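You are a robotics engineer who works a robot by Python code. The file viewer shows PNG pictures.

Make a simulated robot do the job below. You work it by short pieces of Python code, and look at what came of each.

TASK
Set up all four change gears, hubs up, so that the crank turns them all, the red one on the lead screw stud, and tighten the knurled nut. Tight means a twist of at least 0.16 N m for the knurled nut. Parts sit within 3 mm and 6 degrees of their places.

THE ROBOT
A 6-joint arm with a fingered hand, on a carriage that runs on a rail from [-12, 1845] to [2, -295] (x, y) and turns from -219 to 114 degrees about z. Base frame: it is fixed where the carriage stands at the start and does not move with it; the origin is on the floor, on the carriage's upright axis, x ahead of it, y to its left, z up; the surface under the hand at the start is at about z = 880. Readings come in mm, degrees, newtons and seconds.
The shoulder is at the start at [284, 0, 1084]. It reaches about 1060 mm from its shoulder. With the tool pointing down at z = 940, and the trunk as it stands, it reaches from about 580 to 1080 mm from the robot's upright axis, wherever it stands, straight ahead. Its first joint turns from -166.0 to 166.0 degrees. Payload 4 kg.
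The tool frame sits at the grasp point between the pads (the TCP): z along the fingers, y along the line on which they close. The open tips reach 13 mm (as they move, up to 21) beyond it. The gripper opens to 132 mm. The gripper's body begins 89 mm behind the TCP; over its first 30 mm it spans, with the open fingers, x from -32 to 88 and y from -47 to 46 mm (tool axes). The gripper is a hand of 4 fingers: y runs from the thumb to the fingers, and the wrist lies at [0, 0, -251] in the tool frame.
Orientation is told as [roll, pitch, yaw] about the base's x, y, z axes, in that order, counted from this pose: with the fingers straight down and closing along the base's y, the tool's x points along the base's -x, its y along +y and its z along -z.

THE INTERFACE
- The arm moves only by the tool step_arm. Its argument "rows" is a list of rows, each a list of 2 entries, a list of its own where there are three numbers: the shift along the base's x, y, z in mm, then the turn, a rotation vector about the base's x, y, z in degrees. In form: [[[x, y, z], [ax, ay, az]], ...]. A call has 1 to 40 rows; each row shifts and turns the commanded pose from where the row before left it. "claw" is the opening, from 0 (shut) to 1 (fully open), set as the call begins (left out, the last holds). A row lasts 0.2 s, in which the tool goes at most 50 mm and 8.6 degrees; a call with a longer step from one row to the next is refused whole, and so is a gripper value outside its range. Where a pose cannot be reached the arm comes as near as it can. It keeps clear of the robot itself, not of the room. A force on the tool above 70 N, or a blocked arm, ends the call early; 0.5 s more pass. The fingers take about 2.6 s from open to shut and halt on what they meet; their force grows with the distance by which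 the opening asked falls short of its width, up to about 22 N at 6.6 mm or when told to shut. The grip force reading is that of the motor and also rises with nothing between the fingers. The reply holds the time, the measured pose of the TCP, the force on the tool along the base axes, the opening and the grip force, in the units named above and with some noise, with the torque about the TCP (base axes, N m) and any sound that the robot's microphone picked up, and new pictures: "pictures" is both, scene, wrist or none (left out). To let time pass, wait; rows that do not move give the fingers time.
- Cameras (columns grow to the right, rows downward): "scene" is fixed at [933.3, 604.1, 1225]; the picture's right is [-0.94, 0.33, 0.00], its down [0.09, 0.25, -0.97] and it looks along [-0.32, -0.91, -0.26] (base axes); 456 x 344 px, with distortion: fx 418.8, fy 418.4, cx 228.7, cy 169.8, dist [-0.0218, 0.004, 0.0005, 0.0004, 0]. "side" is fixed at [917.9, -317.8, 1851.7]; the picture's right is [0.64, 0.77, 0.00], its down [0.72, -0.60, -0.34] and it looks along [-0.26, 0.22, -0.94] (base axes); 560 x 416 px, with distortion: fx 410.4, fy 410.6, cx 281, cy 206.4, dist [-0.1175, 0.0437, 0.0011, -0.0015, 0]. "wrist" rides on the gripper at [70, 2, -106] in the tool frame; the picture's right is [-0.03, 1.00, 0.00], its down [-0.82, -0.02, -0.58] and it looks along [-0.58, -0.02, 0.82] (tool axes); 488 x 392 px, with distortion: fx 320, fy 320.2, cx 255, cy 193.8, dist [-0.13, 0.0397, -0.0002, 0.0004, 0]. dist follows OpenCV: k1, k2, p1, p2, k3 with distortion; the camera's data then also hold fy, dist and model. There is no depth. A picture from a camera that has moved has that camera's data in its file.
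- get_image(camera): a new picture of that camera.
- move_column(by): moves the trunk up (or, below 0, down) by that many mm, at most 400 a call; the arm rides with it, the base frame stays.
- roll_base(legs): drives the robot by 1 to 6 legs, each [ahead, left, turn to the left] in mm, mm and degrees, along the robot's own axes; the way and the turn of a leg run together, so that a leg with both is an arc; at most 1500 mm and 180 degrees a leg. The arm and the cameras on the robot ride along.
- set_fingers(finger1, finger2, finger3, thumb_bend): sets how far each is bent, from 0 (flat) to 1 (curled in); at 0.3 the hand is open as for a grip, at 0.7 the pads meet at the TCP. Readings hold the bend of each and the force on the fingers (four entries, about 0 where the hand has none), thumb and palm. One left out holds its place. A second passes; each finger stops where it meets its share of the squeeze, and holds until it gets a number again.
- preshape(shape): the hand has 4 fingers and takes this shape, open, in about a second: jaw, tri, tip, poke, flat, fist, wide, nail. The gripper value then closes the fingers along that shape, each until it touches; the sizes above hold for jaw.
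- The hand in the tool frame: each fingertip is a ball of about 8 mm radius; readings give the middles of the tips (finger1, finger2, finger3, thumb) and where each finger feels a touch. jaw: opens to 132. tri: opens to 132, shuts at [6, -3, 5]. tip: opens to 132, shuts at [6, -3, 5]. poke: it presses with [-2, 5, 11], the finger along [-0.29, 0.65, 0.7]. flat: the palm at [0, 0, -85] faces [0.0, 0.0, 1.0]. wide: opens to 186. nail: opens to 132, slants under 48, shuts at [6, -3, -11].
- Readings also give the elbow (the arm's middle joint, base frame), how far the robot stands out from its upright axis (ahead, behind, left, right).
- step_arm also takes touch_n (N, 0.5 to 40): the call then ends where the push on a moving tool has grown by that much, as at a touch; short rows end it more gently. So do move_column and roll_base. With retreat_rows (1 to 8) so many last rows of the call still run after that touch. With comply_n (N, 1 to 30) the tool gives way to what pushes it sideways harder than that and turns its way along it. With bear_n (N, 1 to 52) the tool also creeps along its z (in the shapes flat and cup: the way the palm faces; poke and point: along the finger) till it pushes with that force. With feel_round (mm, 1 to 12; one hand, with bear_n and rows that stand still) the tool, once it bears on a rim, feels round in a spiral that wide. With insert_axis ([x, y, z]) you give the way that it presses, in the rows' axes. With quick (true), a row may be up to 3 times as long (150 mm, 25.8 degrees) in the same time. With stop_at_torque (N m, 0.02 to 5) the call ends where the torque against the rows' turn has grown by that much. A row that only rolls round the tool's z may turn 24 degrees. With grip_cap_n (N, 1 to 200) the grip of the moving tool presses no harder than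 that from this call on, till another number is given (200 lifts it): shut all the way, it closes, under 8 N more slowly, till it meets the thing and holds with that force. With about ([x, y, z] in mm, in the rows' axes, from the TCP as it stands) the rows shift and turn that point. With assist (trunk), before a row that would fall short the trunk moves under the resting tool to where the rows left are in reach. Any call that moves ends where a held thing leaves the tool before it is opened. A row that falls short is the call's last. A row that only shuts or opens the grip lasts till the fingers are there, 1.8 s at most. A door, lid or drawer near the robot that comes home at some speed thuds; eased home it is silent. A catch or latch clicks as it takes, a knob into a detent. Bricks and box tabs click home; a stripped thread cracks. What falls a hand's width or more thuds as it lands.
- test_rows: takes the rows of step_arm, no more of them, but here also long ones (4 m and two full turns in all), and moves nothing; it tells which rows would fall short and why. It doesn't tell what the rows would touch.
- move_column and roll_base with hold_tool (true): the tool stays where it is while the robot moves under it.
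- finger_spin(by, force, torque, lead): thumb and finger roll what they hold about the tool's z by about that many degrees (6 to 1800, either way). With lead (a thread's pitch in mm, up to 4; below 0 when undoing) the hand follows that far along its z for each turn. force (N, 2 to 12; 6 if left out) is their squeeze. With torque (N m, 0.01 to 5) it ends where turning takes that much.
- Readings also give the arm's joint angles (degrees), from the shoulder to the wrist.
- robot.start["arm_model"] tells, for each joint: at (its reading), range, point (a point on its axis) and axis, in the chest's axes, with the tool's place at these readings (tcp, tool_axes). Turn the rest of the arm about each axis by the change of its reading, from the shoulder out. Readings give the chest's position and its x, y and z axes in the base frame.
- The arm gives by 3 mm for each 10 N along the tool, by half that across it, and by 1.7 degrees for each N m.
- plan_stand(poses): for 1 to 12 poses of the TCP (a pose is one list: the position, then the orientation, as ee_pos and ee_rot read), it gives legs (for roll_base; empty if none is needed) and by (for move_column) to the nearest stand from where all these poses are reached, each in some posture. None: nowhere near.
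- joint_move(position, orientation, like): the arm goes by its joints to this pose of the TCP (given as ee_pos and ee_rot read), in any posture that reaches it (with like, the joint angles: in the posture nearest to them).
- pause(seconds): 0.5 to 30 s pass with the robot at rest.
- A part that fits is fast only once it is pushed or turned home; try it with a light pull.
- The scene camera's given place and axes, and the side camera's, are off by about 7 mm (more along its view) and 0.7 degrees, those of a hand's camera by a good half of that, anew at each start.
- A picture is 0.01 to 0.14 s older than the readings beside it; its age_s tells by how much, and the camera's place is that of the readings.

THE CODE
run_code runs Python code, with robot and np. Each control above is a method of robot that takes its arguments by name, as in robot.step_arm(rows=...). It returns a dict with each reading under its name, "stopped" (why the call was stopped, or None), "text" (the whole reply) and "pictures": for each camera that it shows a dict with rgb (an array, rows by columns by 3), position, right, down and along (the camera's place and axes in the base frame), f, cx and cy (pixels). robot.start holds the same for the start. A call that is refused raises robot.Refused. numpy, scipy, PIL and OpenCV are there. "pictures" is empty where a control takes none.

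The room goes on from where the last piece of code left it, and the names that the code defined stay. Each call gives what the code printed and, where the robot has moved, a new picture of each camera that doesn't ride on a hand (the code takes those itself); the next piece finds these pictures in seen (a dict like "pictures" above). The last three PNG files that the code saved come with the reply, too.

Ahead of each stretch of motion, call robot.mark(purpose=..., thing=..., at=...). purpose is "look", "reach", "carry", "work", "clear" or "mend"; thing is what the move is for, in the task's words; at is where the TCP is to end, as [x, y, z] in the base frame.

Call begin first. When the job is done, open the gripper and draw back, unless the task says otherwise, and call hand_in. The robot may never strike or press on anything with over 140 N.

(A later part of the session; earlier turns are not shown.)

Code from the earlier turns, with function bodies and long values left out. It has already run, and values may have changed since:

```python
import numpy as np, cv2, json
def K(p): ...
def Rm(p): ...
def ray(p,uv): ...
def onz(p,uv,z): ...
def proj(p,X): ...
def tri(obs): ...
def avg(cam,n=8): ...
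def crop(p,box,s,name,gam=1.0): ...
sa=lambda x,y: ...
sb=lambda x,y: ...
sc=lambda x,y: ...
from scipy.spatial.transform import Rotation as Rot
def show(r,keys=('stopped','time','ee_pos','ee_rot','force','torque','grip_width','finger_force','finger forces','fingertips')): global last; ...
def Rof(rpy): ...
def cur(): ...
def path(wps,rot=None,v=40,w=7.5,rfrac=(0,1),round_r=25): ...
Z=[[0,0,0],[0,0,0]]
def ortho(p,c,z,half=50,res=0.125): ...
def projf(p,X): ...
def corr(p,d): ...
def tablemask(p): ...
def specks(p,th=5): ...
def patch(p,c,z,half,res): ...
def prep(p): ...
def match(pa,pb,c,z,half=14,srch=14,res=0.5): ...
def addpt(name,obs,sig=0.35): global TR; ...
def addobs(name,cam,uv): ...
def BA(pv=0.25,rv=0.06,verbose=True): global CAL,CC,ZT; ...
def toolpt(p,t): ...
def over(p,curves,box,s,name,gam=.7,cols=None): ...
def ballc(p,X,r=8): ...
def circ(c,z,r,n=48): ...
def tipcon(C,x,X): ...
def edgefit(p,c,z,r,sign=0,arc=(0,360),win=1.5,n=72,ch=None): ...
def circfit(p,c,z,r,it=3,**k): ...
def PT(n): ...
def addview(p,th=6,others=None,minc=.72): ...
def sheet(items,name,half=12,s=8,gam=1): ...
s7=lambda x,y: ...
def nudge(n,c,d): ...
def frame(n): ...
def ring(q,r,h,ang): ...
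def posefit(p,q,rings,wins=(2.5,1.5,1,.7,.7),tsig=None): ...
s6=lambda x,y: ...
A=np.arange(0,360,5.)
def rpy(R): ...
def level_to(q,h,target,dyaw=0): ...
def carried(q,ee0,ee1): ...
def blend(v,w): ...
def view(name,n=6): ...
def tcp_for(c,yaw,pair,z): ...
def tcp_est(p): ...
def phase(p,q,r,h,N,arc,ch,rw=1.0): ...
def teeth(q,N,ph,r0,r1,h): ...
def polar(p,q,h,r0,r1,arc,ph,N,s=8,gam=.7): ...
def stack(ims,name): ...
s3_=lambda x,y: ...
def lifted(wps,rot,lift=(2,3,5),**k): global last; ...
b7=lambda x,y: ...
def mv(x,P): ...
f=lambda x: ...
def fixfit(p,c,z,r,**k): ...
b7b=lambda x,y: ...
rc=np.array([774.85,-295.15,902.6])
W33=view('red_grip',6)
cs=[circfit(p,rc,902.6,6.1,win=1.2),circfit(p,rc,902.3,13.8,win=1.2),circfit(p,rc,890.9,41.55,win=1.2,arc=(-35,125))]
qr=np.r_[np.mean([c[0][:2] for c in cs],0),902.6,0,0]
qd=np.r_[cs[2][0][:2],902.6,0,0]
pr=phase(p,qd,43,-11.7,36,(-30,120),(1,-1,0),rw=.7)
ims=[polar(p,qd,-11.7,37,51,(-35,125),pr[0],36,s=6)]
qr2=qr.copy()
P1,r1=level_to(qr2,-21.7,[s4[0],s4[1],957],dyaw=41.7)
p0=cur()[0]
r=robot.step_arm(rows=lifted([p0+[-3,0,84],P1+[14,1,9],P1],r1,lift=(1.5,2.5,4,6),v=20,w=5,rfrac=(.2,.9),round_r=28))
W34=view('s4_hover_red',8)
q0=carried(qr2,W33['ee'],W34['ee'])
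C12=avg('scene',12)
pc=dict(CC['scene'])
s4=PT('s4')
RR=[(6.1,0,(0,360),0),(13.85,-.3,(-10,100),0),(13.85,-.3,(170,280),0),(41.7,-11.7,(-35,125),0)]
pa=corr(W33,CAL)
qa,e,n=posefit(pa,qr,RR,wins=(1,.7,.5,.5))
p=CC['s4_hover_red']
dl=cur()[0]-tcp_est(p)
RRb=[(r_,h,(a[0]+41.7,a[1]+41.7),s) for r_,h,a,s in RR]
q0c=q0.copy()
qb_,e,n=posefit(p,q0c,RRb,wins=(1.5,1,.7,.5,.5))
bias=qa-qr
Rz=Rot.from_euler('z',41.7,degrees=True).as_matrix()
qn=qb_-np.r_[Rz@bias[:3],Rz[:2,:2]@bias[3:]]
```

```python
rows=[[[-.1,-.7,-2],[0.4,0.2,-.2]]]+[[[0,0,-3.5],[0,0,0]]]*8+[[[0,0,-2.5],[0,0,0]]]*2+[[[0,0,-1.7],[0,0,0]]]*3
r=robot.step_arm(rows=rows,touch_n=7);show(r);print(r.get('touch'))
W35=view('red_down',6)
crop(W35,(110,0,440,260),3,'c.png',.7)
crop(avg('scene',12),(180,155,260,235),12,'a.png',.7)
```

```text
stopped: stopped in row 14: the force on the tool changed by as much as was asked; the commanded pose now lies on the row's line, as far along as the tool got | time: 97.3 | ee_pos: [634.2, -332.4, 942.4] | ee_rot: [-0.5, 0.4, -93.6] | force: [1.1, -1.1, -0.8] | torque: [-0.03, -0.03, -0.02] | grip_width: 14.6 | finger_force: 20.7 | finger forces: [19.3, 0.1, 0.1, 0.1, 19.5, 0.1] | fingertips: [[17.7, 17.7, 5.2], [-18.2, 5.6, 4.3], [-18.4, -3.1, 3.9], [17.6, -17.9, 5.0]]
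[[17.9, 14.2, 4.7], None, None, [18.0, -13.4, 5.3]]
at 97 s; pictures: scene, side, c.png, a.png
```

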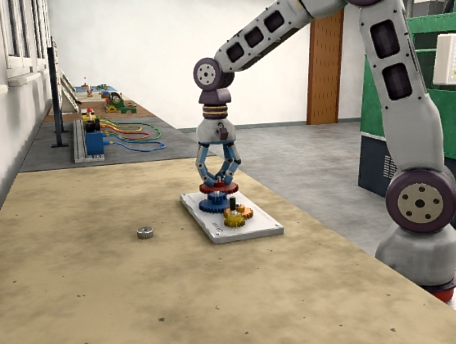

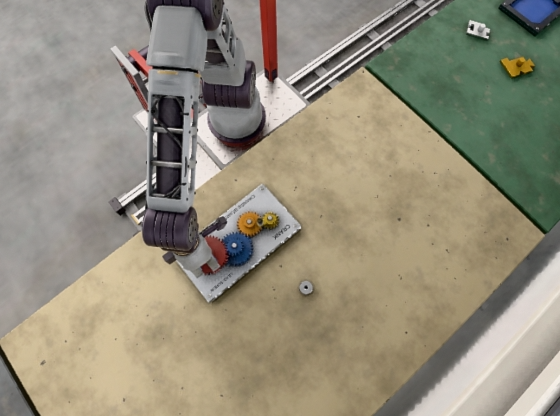

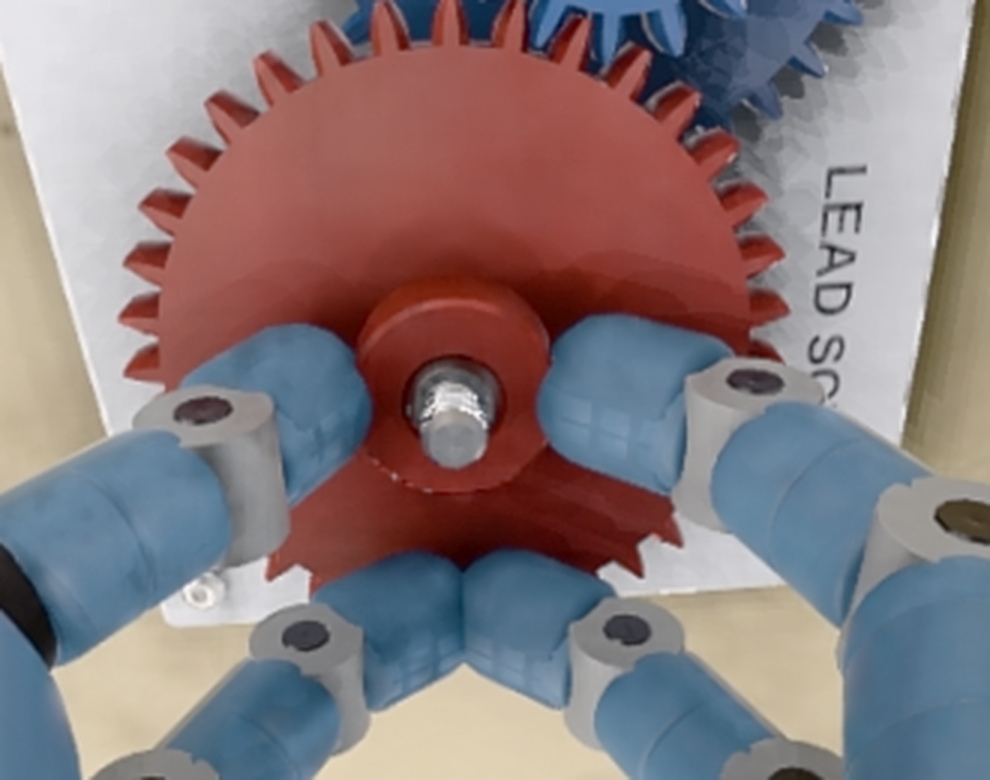

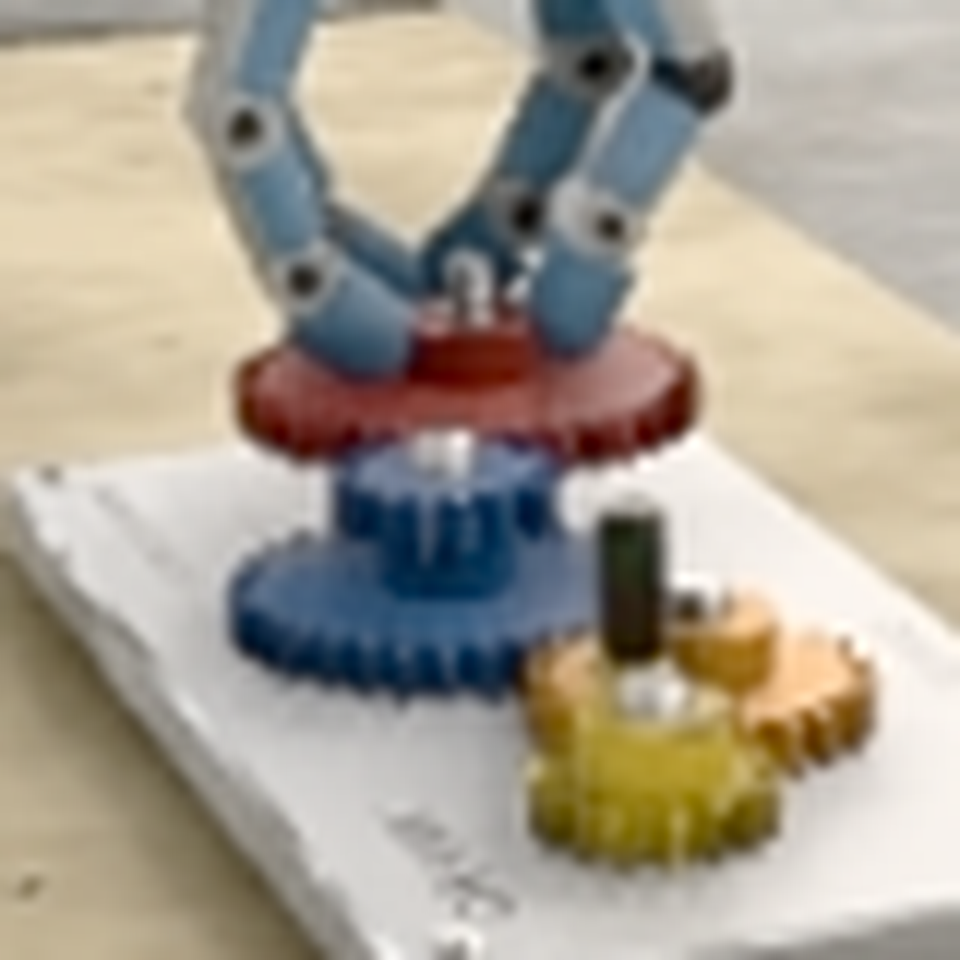

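```python
robot.mark(purpose='clear',thing='red change gear',at=[634,-332,978])
r=robot.step_arm(rows=[Z],claw=0.29);show(r)
W36=view('red_rel',6)
nt=PT('nut');T=tcp_for(nt,-10,1,896)
robot.mark(purpose='reach',thing='knurled nut',at=T.tolist())
rows=path([cur()[0]+[0,0,46],T+[-30,-20,70],T+[0,0,26]],[0,0,-10],rfrac=(.17,.95),v=36,round_r=18)
print(len(rows),robot.test_rows(rows=rows)['text'].split('\n')[0])
r=robot.step_arm(rows=rows,claw=0.33);show(r);print(r['joint angles'])
W37=view('nut_hover',8)
crop(W36,(110,0,440,260),3,'b.png',.7)
crop(W37,(190,50,340,190),7,'c.png',1.1)
C13=avg('scene',12);crop(C13,(180,155,260,235),12,'a.png',.7)
```

```text
stopped: None | time: 100.0 | ee_pos: [633.2, -332.5, 941.9] | ee_rot: [-0.4, 0.4, -93.5] | force: [0.6, 0.1, -0.6] | torque: [-0.03, -0.02, 0.02] | grip_width: 31.3 | finger_force: 0.1 | finger forces: [0.1, 0.1, 0.0, 0.0, 0.1, 0.0] | fingertips: [[17.4, 20.1, 4.1], [-18.2, 20.3, 2.2], [-17.8, -16.4, 2.5], [17.4, -21.7, 3.7]]
15 every row is in reach
stopped: None | time: 103.7 | ee_pos: [851.0, -186.4, 921.3] | ee_rot: [-0.4, 0.1, -10.0] | force: [0.3, 0.3, -0.4] | torque: [-0.01, 0.02, 0.03] | grip_width: 43.3 | finger_force: 0.1 | finger forces: [0.0, 0.1, 0.0, 0.1, 0.0, 0.1] | fingertips: [[17.8, 29.3, 4.7], [-17.9, 29.7, 4.9], [-18.1, -29.7, 5.2], [17.6, -30.1, 5.3]]
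[19.1, 26.3, 0.0, 94.1, -0.4, 59.7, -98.9]
at 104 s; pictures: scene, side, b.png, c.png, a.png
```

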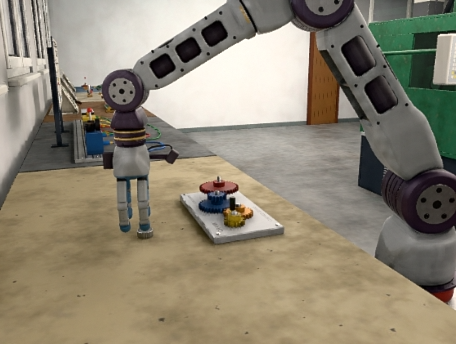

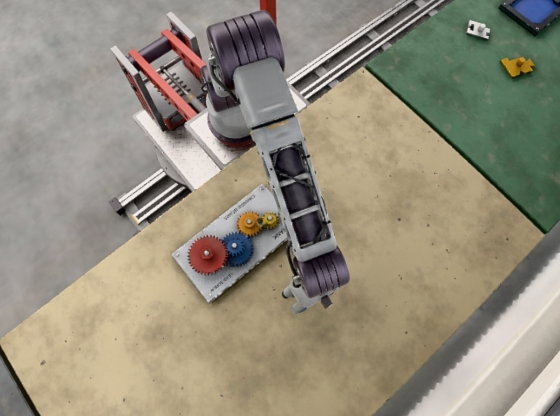

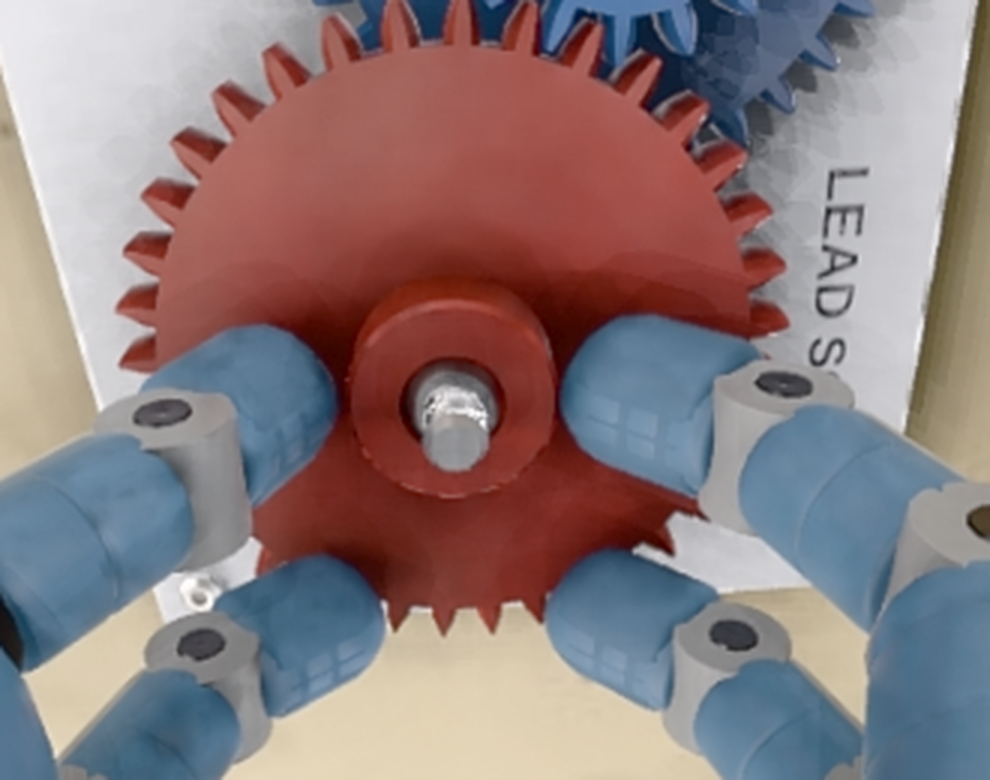

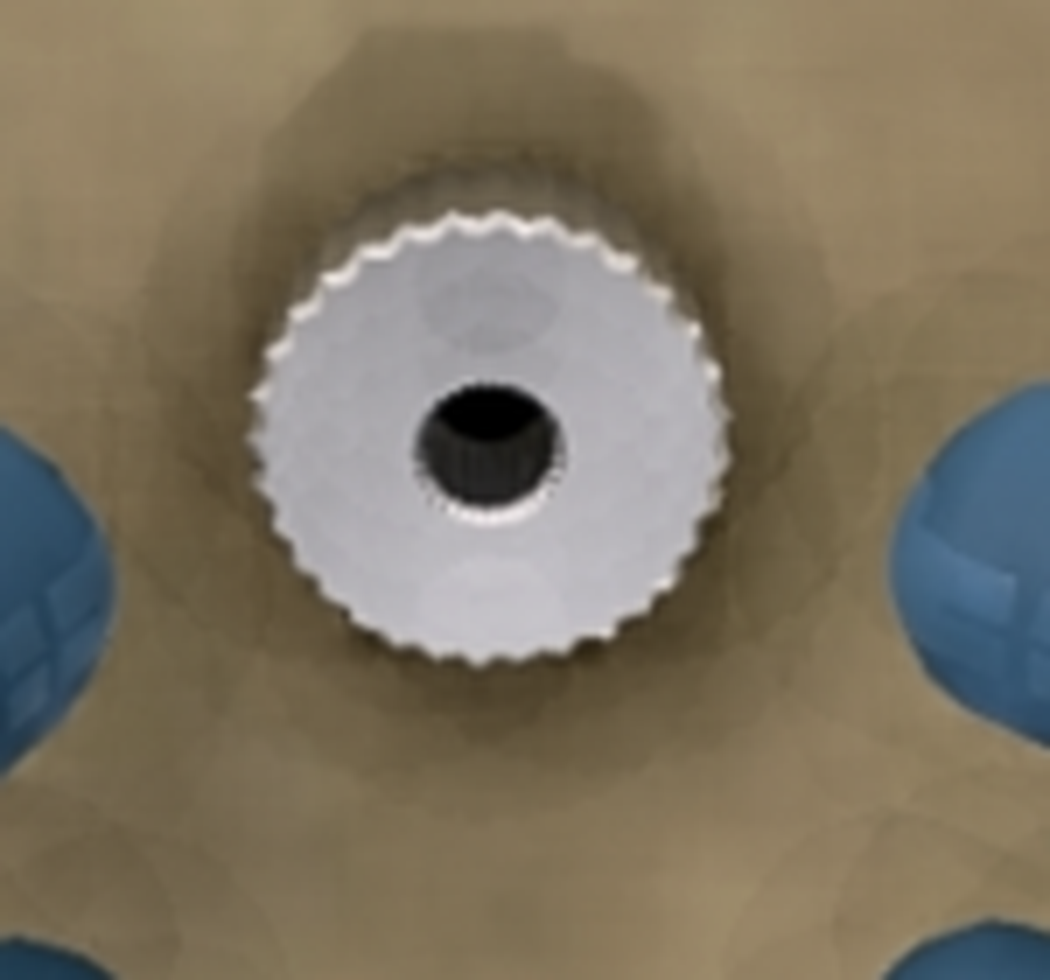

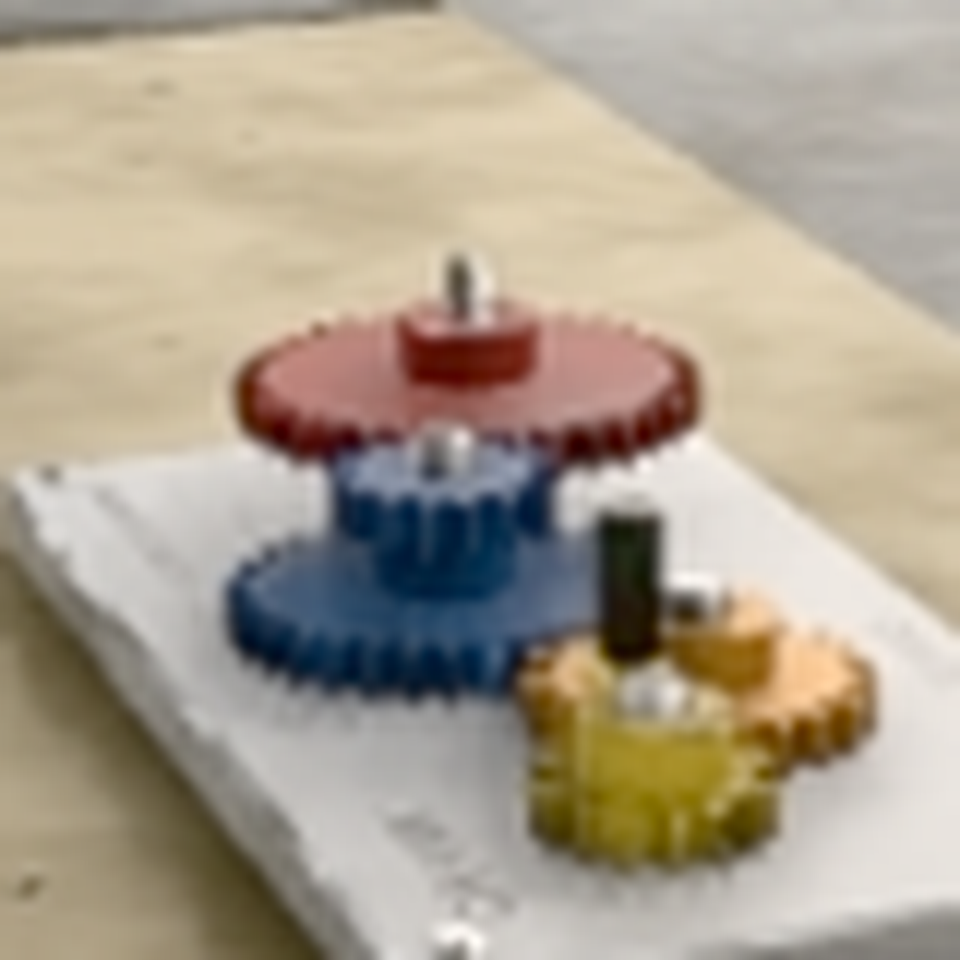

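```python
addview(W37);p=CC['nut_hover']
c=circfit(p,nt,894.5,15.7,win=1.5,sign=-1);print(c,circfit(p,c[0],894.5,4.3,win=.8))
addobs('nut','nut_hover',projf(p,c[0])[0])
x=BA(pv=.6,rv=.05,verbose=False);nt=PT('nut');print(nt)
p=CC['nut_hover'];c=circfit(p,nt,894.7,15.7,win=1.5,sign=-1);nc=c[0];dl=cur()[0]-tcp_est(p);print(c,dl)
T=tcp_for(nc,-10,1,896.2)+dl*[1,1,0]
r=robot.step_arm(rows=path([T+[0,0,14],T],[0,0,-10],v=9,rfrac=(0,.5),round_r=5),claw=0.3);show(r);print(r.get('touch'))
W38=view('nut_low',4);p=corr(W38,CAL);c=circfit(p,nc,894.7,15.7,win=1.5,sign=-1);off=Rof(cur()[1]).T@(c[0]-tcp_est(p));print(c,off)
if abs(off[0]-18)<1.8 and abs(off[1])<2.5 and c[2]<.3:
    dz=float(np.clip(cur()[0][2]-895.3,0,2))
    r=robot.step_arm(rows=[Z,[[0,0,-dz/2],[0,0,0]],[[0,0,-dz/2],[0,0,0]]]+[Z]*5,claw=0.0,grip_cap_n=14);show(r);print(r.get('touch'))
W39=view('nut_grip',6);crop(W39,(160,60,370,230),5,'c.png',1)
```

```text
nut_hover 1 tracks
(array([ 834.14674402, -183.91854241,  894.5       ]), np.float64(15.354242357089174), np.float64(0.1526798318582392)) (array([ 834.03270335, -184.07248429,  894.5       ]), np.float64(4.3126299609406145), np.float64(0.04466792923522389))
[ 834.31172292 -184.34581381  894.27898118]
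(array([ 834.2052296 , -184.27507881,  894.7       ]), np.float64(15.359366655904552), np.float64(0.15148760504467074)) [-0.29500034  0.48637331  0.16206023]
stopped: None | time: 104.8 | ee_pos: [851.5, -187.1, 896.5] | ee_rot: [0.1, 0.2, -9.9] | force: [-0.5, -0.3, -1.2] | torque: [-0.01, -0.01, 0.04] | grip_width: 39.9 | finger_force: 0.1 | finger forces: [0.1, 0.0, 0.0, 0.0, 0.1, 0.0] | fingertips: [[17.4, 27.4, 4.9], [-18.6, 27.3, 5.0], [-18.4, -27.6, 4.8], [18.5, -27.7, 5.3]]
None
(array([ 834.77652999, -184.58552097,  894.7       ]), np.float64(15.316235081880642), np.float64(0.15384064647545426)) [17.43405585 -0.72784974  1.796398  ]
stopped: None | time: 107.2 | ee_pos: [851.3, -187.2, 894.8] | ee_rot: [0.1, 0.2, -9.9] | force: [-0.3, -0.7, -0.3] | torque: [-0.02, 0.02, 0.03] | grip_width: 18.3 | finger_force: 14.3 | finger forces: [12.0, 0.1, 0.0, 0.0, 11.8, 0.0] | fingertips: [[17.7, 19.8, 4.6], [-17.6, 5.8, 3.6], [-17.4, -4.2, 4.9], [17.7, -22.5, 5.2]]
[[17.7, 14.8, 5.3], None, None, [17.8, -17.4, 4.7]]
at 107 s; pictures: scene, side, c.png
```

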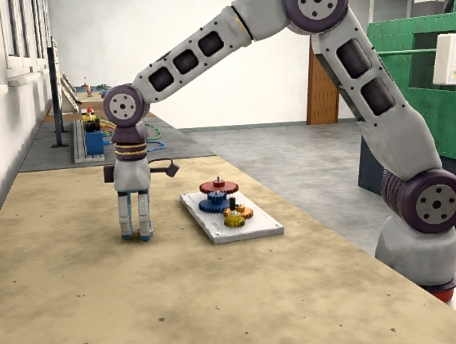

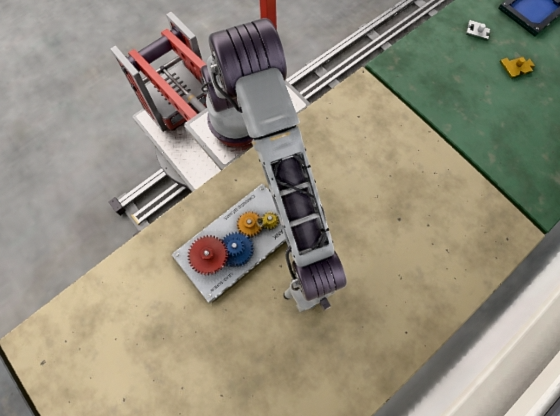

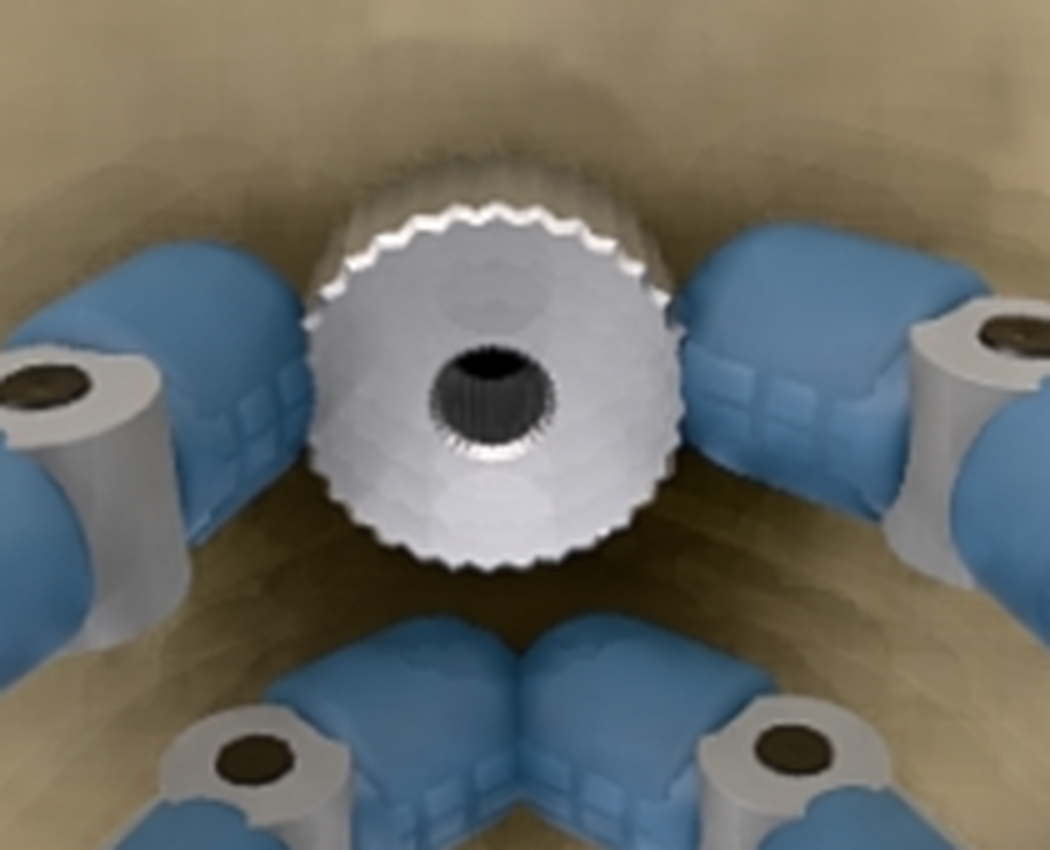

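```python
p=corr(W39,CAL);dl=cur()[0]-tcp_est(p)
cs=[circfit(p,nc,894.7,15.4,win=1.2,sign=-1),circfit(p,nc,894.3,4.3,win=.8)];print(cs,dl)
qnut=np.r_[(cs[0][0][:2]+cs[1][0][:2])/2,894.7,0,0];qnut[:3]+=dl;s4=PT('s4')
P1,r1=level_to(qnut,-13.8,[s4[0],s4[1],956.5],dyaw=40);print(P1,r1)
robot.mark(purpose='carry',thing='knurled nut',at=(P1-[0,0,7]).tolist())
p0=cur()[0]
r=robot.step_arm(rows=lifted([p0+[-15,-8,78],P1+[20,12,11],P1],r1,lift=(3,6),v=30,rfrac=(.1,.85),round_r=30));show(r);print(r.get('touch'),r['joint angles'])
W40=view('s4_hover_nut',8);addview(W40);p=CC['s4_hover_nut']
q0=carried(qnut,W39['ee'],W40['ee']);print(q0)
crop(W40,(160,60,370,230),5,'c.png',1)
over(p,[ring(q0,15.4,0,A),circ(s4,928.3,41.6),circ(s4,940,13.8)],(0,0,488,392),2,'b.png',.9,cols=[(0,255,0)]*3)
C14=avg('scene',12);pc=dict(CC['scene']);pc['rgb']=C14['rgb']
over(pc,[ring(q0,15.7,-13.8,A),circ(s4,951.6,3.5)],(190,145,250,205),16,'a.png',.8)
```

```text
[(array([ 834.52835258, -185.34016816,  894.7       ]), np.float64(15.34623455868521), np.float64(0.17846496997919736)), (array([ 834.55979558, -185.30365898,  894.3       ]), np.float64(4.287610651454072), np.float64(0.07230020675737192))] [-0.30487885 -0.27109961  0.30095889]
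[ 648.43739439 -304.15532732  970.09904111] [ 0.1  0.2 30.1]
stopped: None | time: 110.4 | ee_pos: [649.7, -305.2, 970.8] | ee_rot: [0.3, 0.0, 30.0] | force: [0.6, -0.4, -0.9] | torque: [-0.01, 0.02, -0.01] | grip_width: 18.4 | finger_force: 14.5 | finger forces: [12.0, 0.0, 0.0, 0.0, 11.8, 0.1] | fingertips: [[17.7, 19.8, 4.6], [-17.6, 5.8, 3.6], [-17.4, -4.2, 4.9], [17.7, -22.5, 5.2]]
[[17.1, 15.4, 5.2], None, None, [18.0, -17.1, 4.6]] [42.5, 9.4, 0.0, 110.9, 0.1, 60.1, -162.6]
s4_hover_nut 7 tracks
[ 6.35580469e+02 -3.14911541e+02  9.70936613e+02 -1.27769330e-03
 -4.76835819e-03]
at 110 s; pictures: scene, side, c.png, b.png, a.png
```

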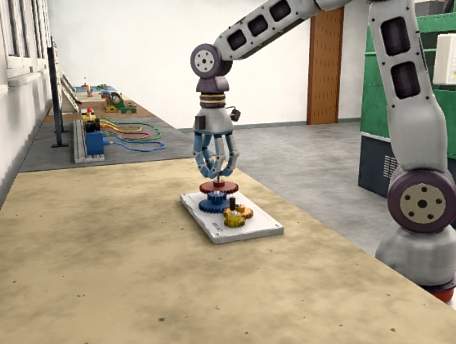

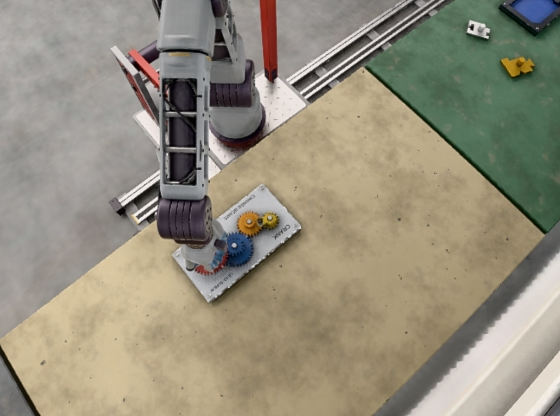

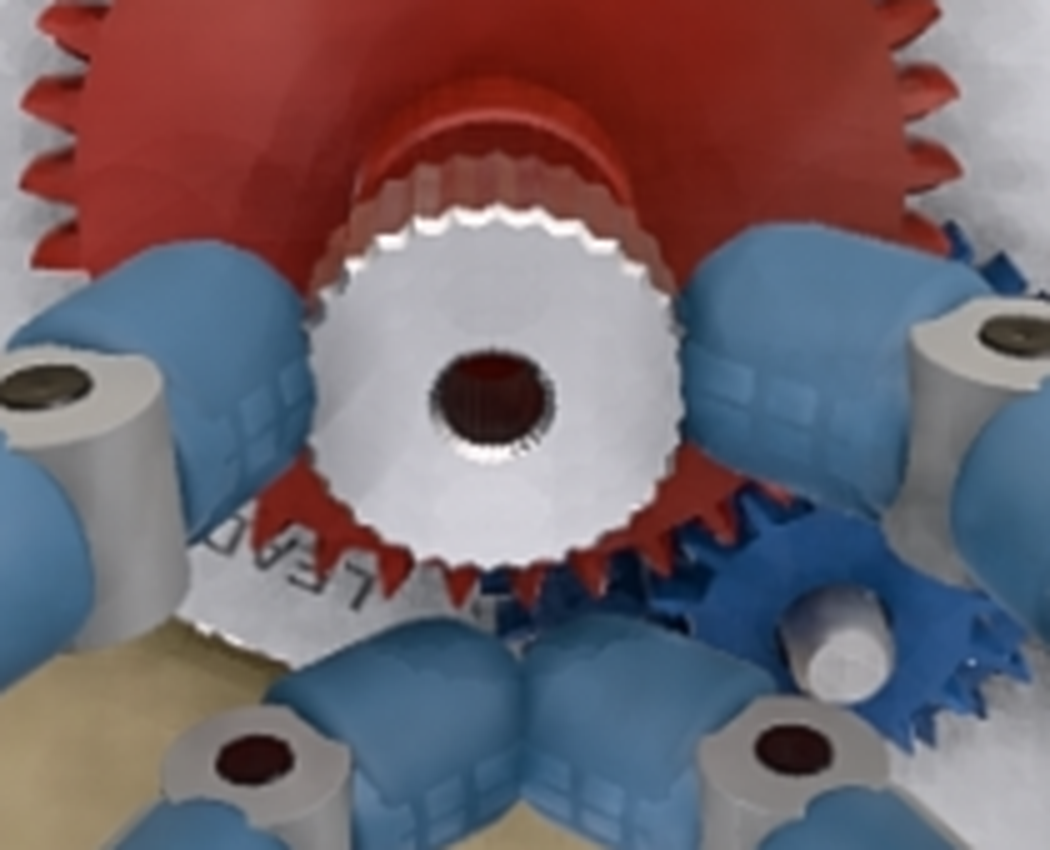

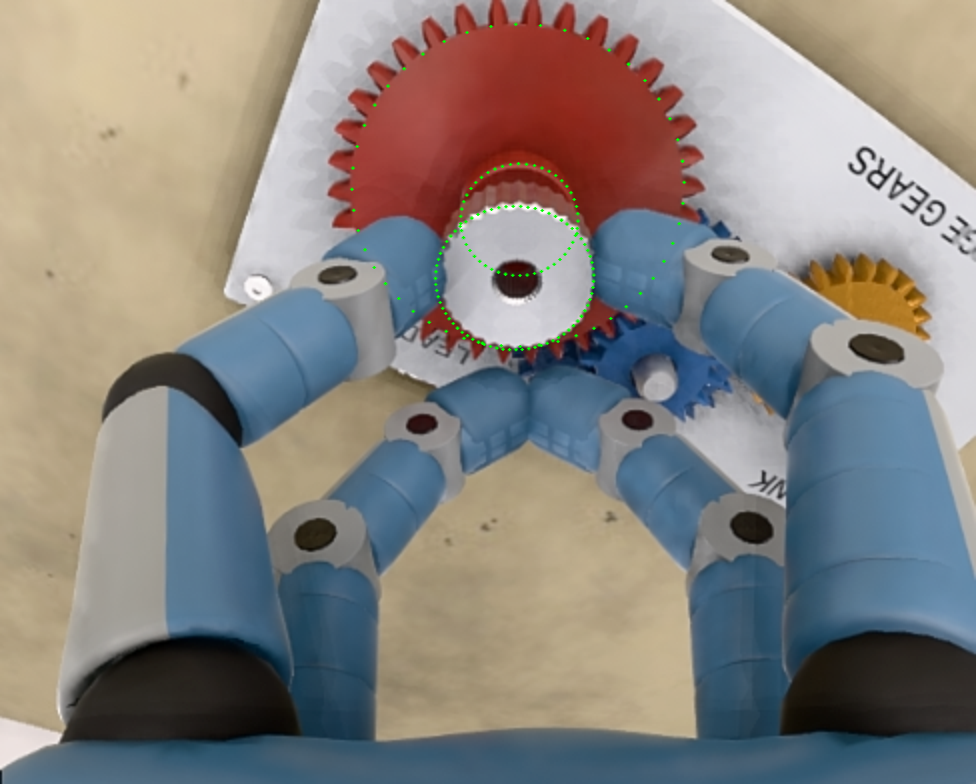

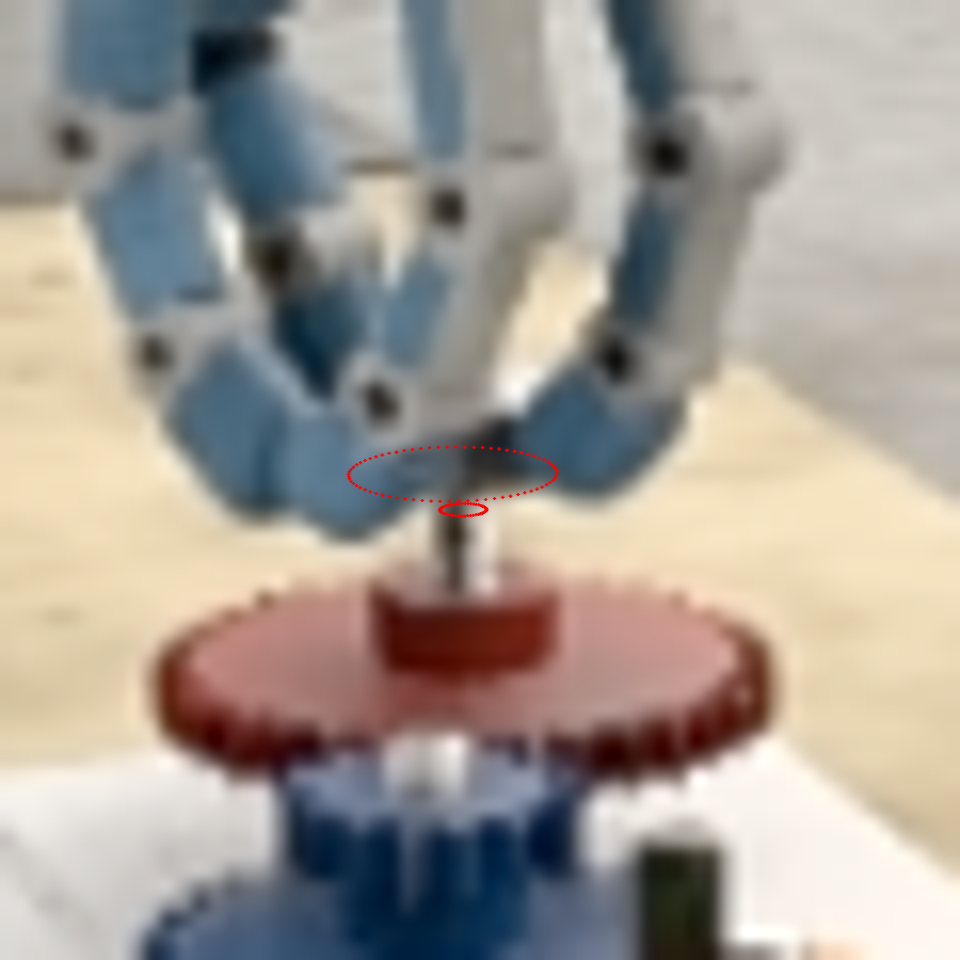

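```python
p=CC['s4_hover_nut'];dl=cur()[0]-tcp_est(p);zt=q0[2]-dl[2]
cr=circfit(p,s4,928.2,41.6,win=1.5,arc=(120,300));ch_=fixfit(p,s4,939.6,13.85,arc=(150,270),win=1.2)
cn=[circfit(p,q0,zt,15.4,win=1.2,sign=-1),circfit(p,q0,zt-.4,4.3,win=.8)];print(cr,ch_,cn,s4,dl)
g=(cn[0][0][:2]+cn[1][0][:2])/2;tg=(cr[0][:2]*2+s4[:2])/3;d=tg-g;print(d)
assert np.abs(d).max()<2.5
NOFF=Rof(cur()[1]).T@(np.r_[g,zt]-tcp_est(p));print(NOFF)
rows=[[[d[0],d[1],-2.5],[0,0,0]]]+[[[0,0,-1.2],[0,0,0]]]*9
r=robot.step_arm(rows=rows,touch_n=3);show(r);print(r['text'])
W41=view('nut_on',6);p=corr(W41,CAL);zt=tcp_est(p)[2]-NOFF[2]
print(circfit(p,s4,928.2,41.6,win=1.5,arc=(120,300)),circfit(p,s4,zt,15.4,win=1.2,sign=-1),circfit(p,s4,zt-.4,4.3,win=.8))
crop(W41,(160,60,370,230),5,'c.png',1)
crop(avg('scene',12),(190,145,250,205),16,'a.png',.8)
```

```text
(array([ 634.58262341, -314.14448767,  928.2       ]), np.float64(41.79740848841471), np.float64(0.2599665456889504)) (array([ 635.65121149, -313.70049793,  939.6       ]), np.float64(0.07222628584782065)) [(array([ 634.7365258 , -314.85820677,  971.08777476]), np.float64(15.251781114855548), np.float64(0.1773065610654685)), (array([ 634.84816769, -314.88029687,  970.68777476]), np.float64(4.222344125902922), np.float64(0.12197609337628368))] [ 634.33510848 -313.89077791  951.59841897] [ 0.75999322  0.14967377 -0.15116195]
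[-0.29222831  0.80933407]
[17.01202202 -1.16963506 -0.14273893]
stopped: stopped in row 10: the force on the tool changed by as much as was asked; the commanded pose now lies on the row's line, as far along as the tool got | time: 113.0 | ee_pos: [648.3, -304.3, 961.3] | ee_rot: [0.3, 0.3, 29.9] | force: [-0.5, -0.7, 0.2] | torque: [-0.02, -0.04, 0.01] | grip_width: 18.5 | finger_force: 14.4 | finger forces: [12.6, 0.0, 0.0, 0.0, 13.4, 0.1] | fingertips: [[17.7, 19.8, 4.6], [-17.6, 5.8, 3.6], [-17.4, -4.2, 4.9], [19.0, -21.8, 4.4]]
time: 113.0
ee_pos: [648.3, -304.3, 961.3]
ee_rot: [0.3, 0.3, 29.9]
force: [-0.5, -0.7, 0.2]
torque: [-0.02, -0.04, 0.01]
grip_width: 18.5
finger_force: 14.4
shape: tri
bend: [0.63, 0.71, 0.72, 0.61]
finger forces: [12.6, 0.0, 0.0, 0.0, 13.4, 0.1]
fingertips: [[17.7, 19.8, 4.6], [-17.6, 5.8, 3.6], [-17.4, -4.2, 4.9], [19.0, -21.8, 4.4]]
touch: [[19.4, 15.6, 5.3], -, -, [18.4, -17.4, 5.6]]
joint angles: [42.4, 9.9, 0.0, 112.0, -0.1, 58.4, -162.3]
elbow: [396.1, -75.0, 1375.7]
joints allow a turn about the tool's z of: [330.0, -10.0]
trunk travel left (down, up): [-280.0, 348.0]
robot x, y, heading: [2.3, 1.6, -0.2]
stands out: [711.0, 300.0, 2075.0, 526.0]
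chest position: [315.3, -0.0, 966.1]
chest axes: [[1.0, 0.0, 0.0], [0.0, 1.0, 0.0], [0.0, 0.0, 1.0]]
stopped in row 10: the force on the tool changed by as much as was asked; the commanded pose now lies on the row's line, as far along as the tool got
(array([ 634.65804817, -313.36432389,  928.2       ]), np.float64(42.57217576293054), np.float64(0.21744923583337084)) (array([ 634.0336789 , -314.38387511,  961.29283659]), np.float64(15.410123196210842), np.float64(0.18856174623416067)) (array([ 634.04085849, -314.3100974 ,  960.89283659]), np.float64(4.287053381727578), np.float64(0.11119750358057523))
at 113 s; pictures: scene, side, c.png, a.png
```

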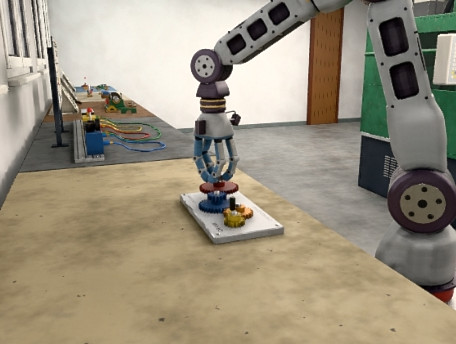

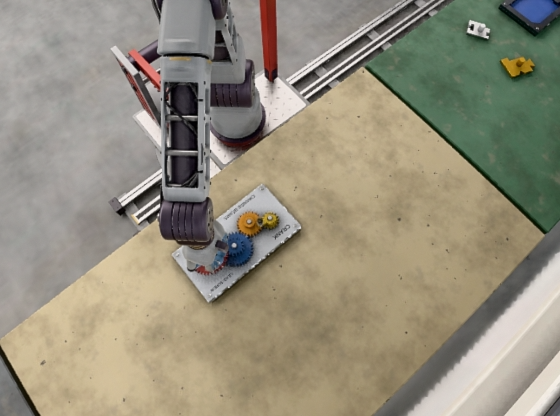

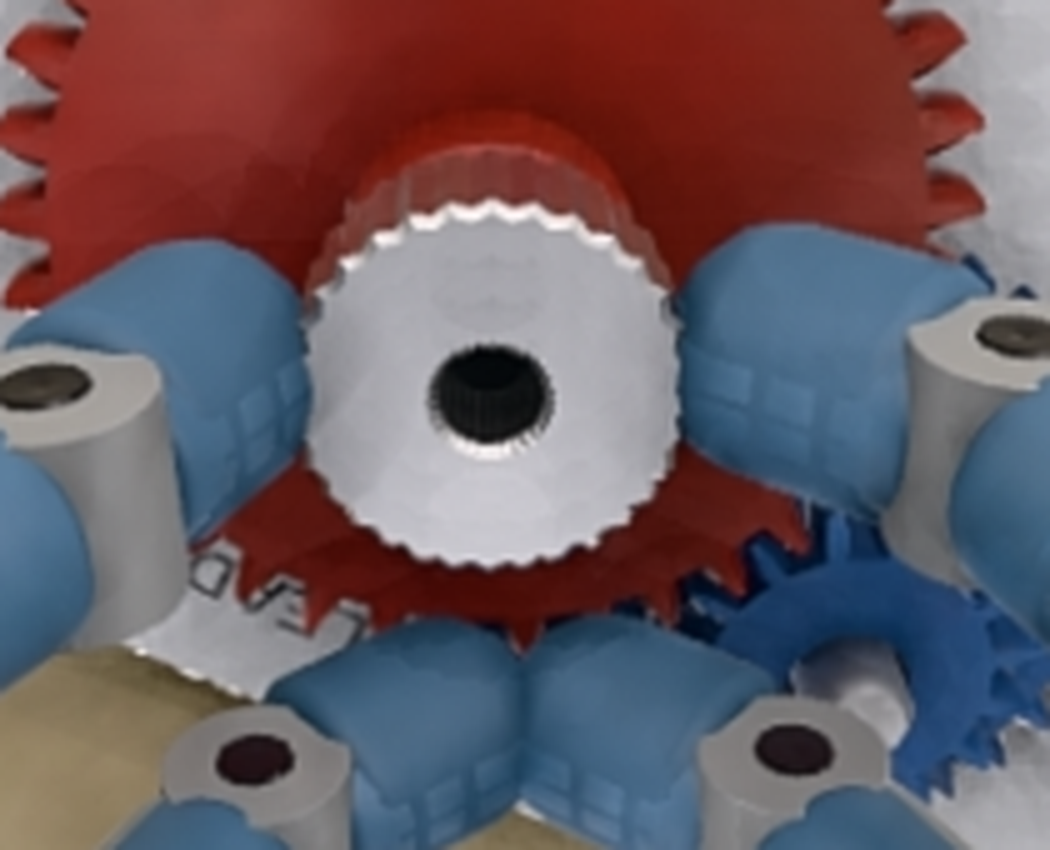

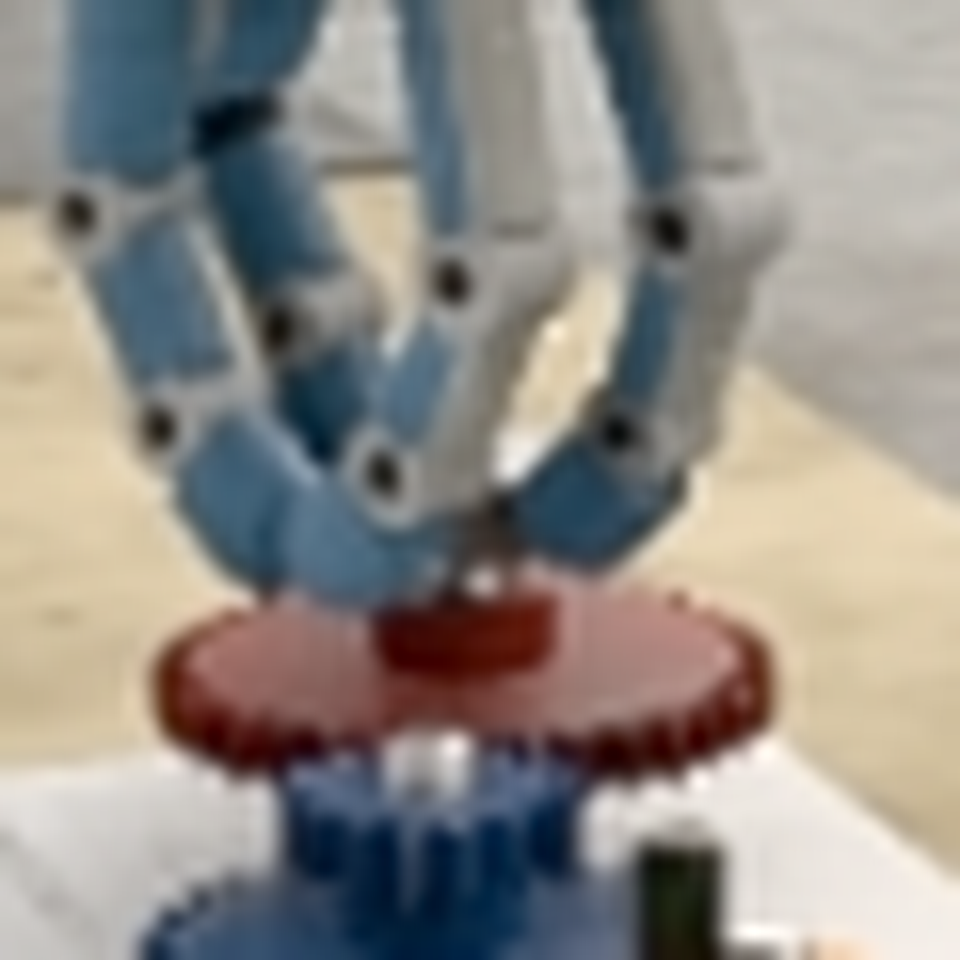

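```python
ab=Rof(cur()[1])@np.array([17.2,-1.2,0]);print(ab)
robot.mark(purpose='work',thing='knurled nut',at=[634.3,-314,956])
def spin(steps,**k):
    return robot.step_arm(rows=[[[0,0,0],[0,0,s]] for s in steps],**k)
z0=cur()[0][2]
try:
    r=spin([-5,-8,-8,-11,-14]+[-16]*16+[-11,-6],about=ab.tolist(),bear_n=3,stop_at_torque=0.22)
except robot.Refused as e:
    print('refused',e)
    r=spin([-5]+[-8.4]*37+[-4],about=ab.tolist(),bear_n=3,stop_at_torque=0.22)
show(r);print(r['text']);print('sank',z0-cur()[0][2])
W42=view('nut_t1',6);p=corr(W42,CAL);zt=tcp_est(p)[2]-NOFF[2]
print(circfit(p,s4,zt,15.4,win=1.5,sign=-1),circfit(p,s4,zt-.4,4.3,win=1))
crop(W42,(160,60,370,230),5,'c.png',1)
crop(avg('scene',12),(190,145,250,205),16,'a.png',.8)
```

```text
[-14.31227112  -9.61414983   0.08377551]
refused row 4 steps farther than a row can; nothing moved
stopped: None | time: 121.3 | ee_pos: [638.5, -297.3, 958.5] | ee_rot: [0.1, 0.2, 70.0] | force: [1.3, -1.8, 2.8] | torque: [-0.03, 0.03, 0.05] | grip_width: 17.4 | finger_force: 14.2 | finger forces: [12.8, 0.0, 0.1, 0.0, 14.1, 0.1] | fingertips: [[17.7, 19.8, 4.6], [-17.6, 5.8, 3.6], [-17.4, -4.2, 4.9], [17.3, -20.3, 5.4]]
time: 121.3
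ee_pos: [638.5, -297.3, 958.5]
ee_rot: [0.1, 0.2, 70.0]
force: [1.3, -1.8, 2.8]
torque: [-0.03, 0.03, 0.05]
grip_width: 17.4
finger_force: 14.2
shape: tri
bend: [0.63, 0.71, 0.72, 0.61]
finger forces: [12.8, 0.0, 0.1, 0.0, 14.1, 0.1]
fingertips: [[17.7, 19.8, 4.6], [-17.6, 5.8, 3.6], [-17.4, -4.2, 4.9], [17.3, -20.3, 5.4]]
touch: [[18.5, 15.2, 4.8], -, -, [17.4, -16.0, 5.7]]
joint angles: [42.4, 8.4, 0.0, 114.2, -0.3, 57.4, 157.7]
elbow: [390.0, -71.0, 1376.2]
joints allow a turn about the tool's z of: [10.0, -330.0]
trunk travel left (down, up): [-280.0, 348.0]
robot x, y, heading: [2.3, 1.6, -0.2]
stands out: [702.0, 300.0, 2075.0, 526.0]
chest position: [315.3, -0.0, 966.1]
chest axes: [[1.0, 0.0001, 0.0], [-0.0001, 1.0, 0.0], [0.0, 0.0, 1.0]]
sank 2.7999999999999545
(array([ 634.35618223, -314.36686398,  959.06535302]), np.float64(15.510231629651356), np.float64(0.20795412509352573)) (array([ 634.19066258, -314.28456321,  958.66535302]), np.float64(4.268520624347201), np.float64(0.051213113620109496))
at 121 s; pictures: scene, side, c.png, a.png
```

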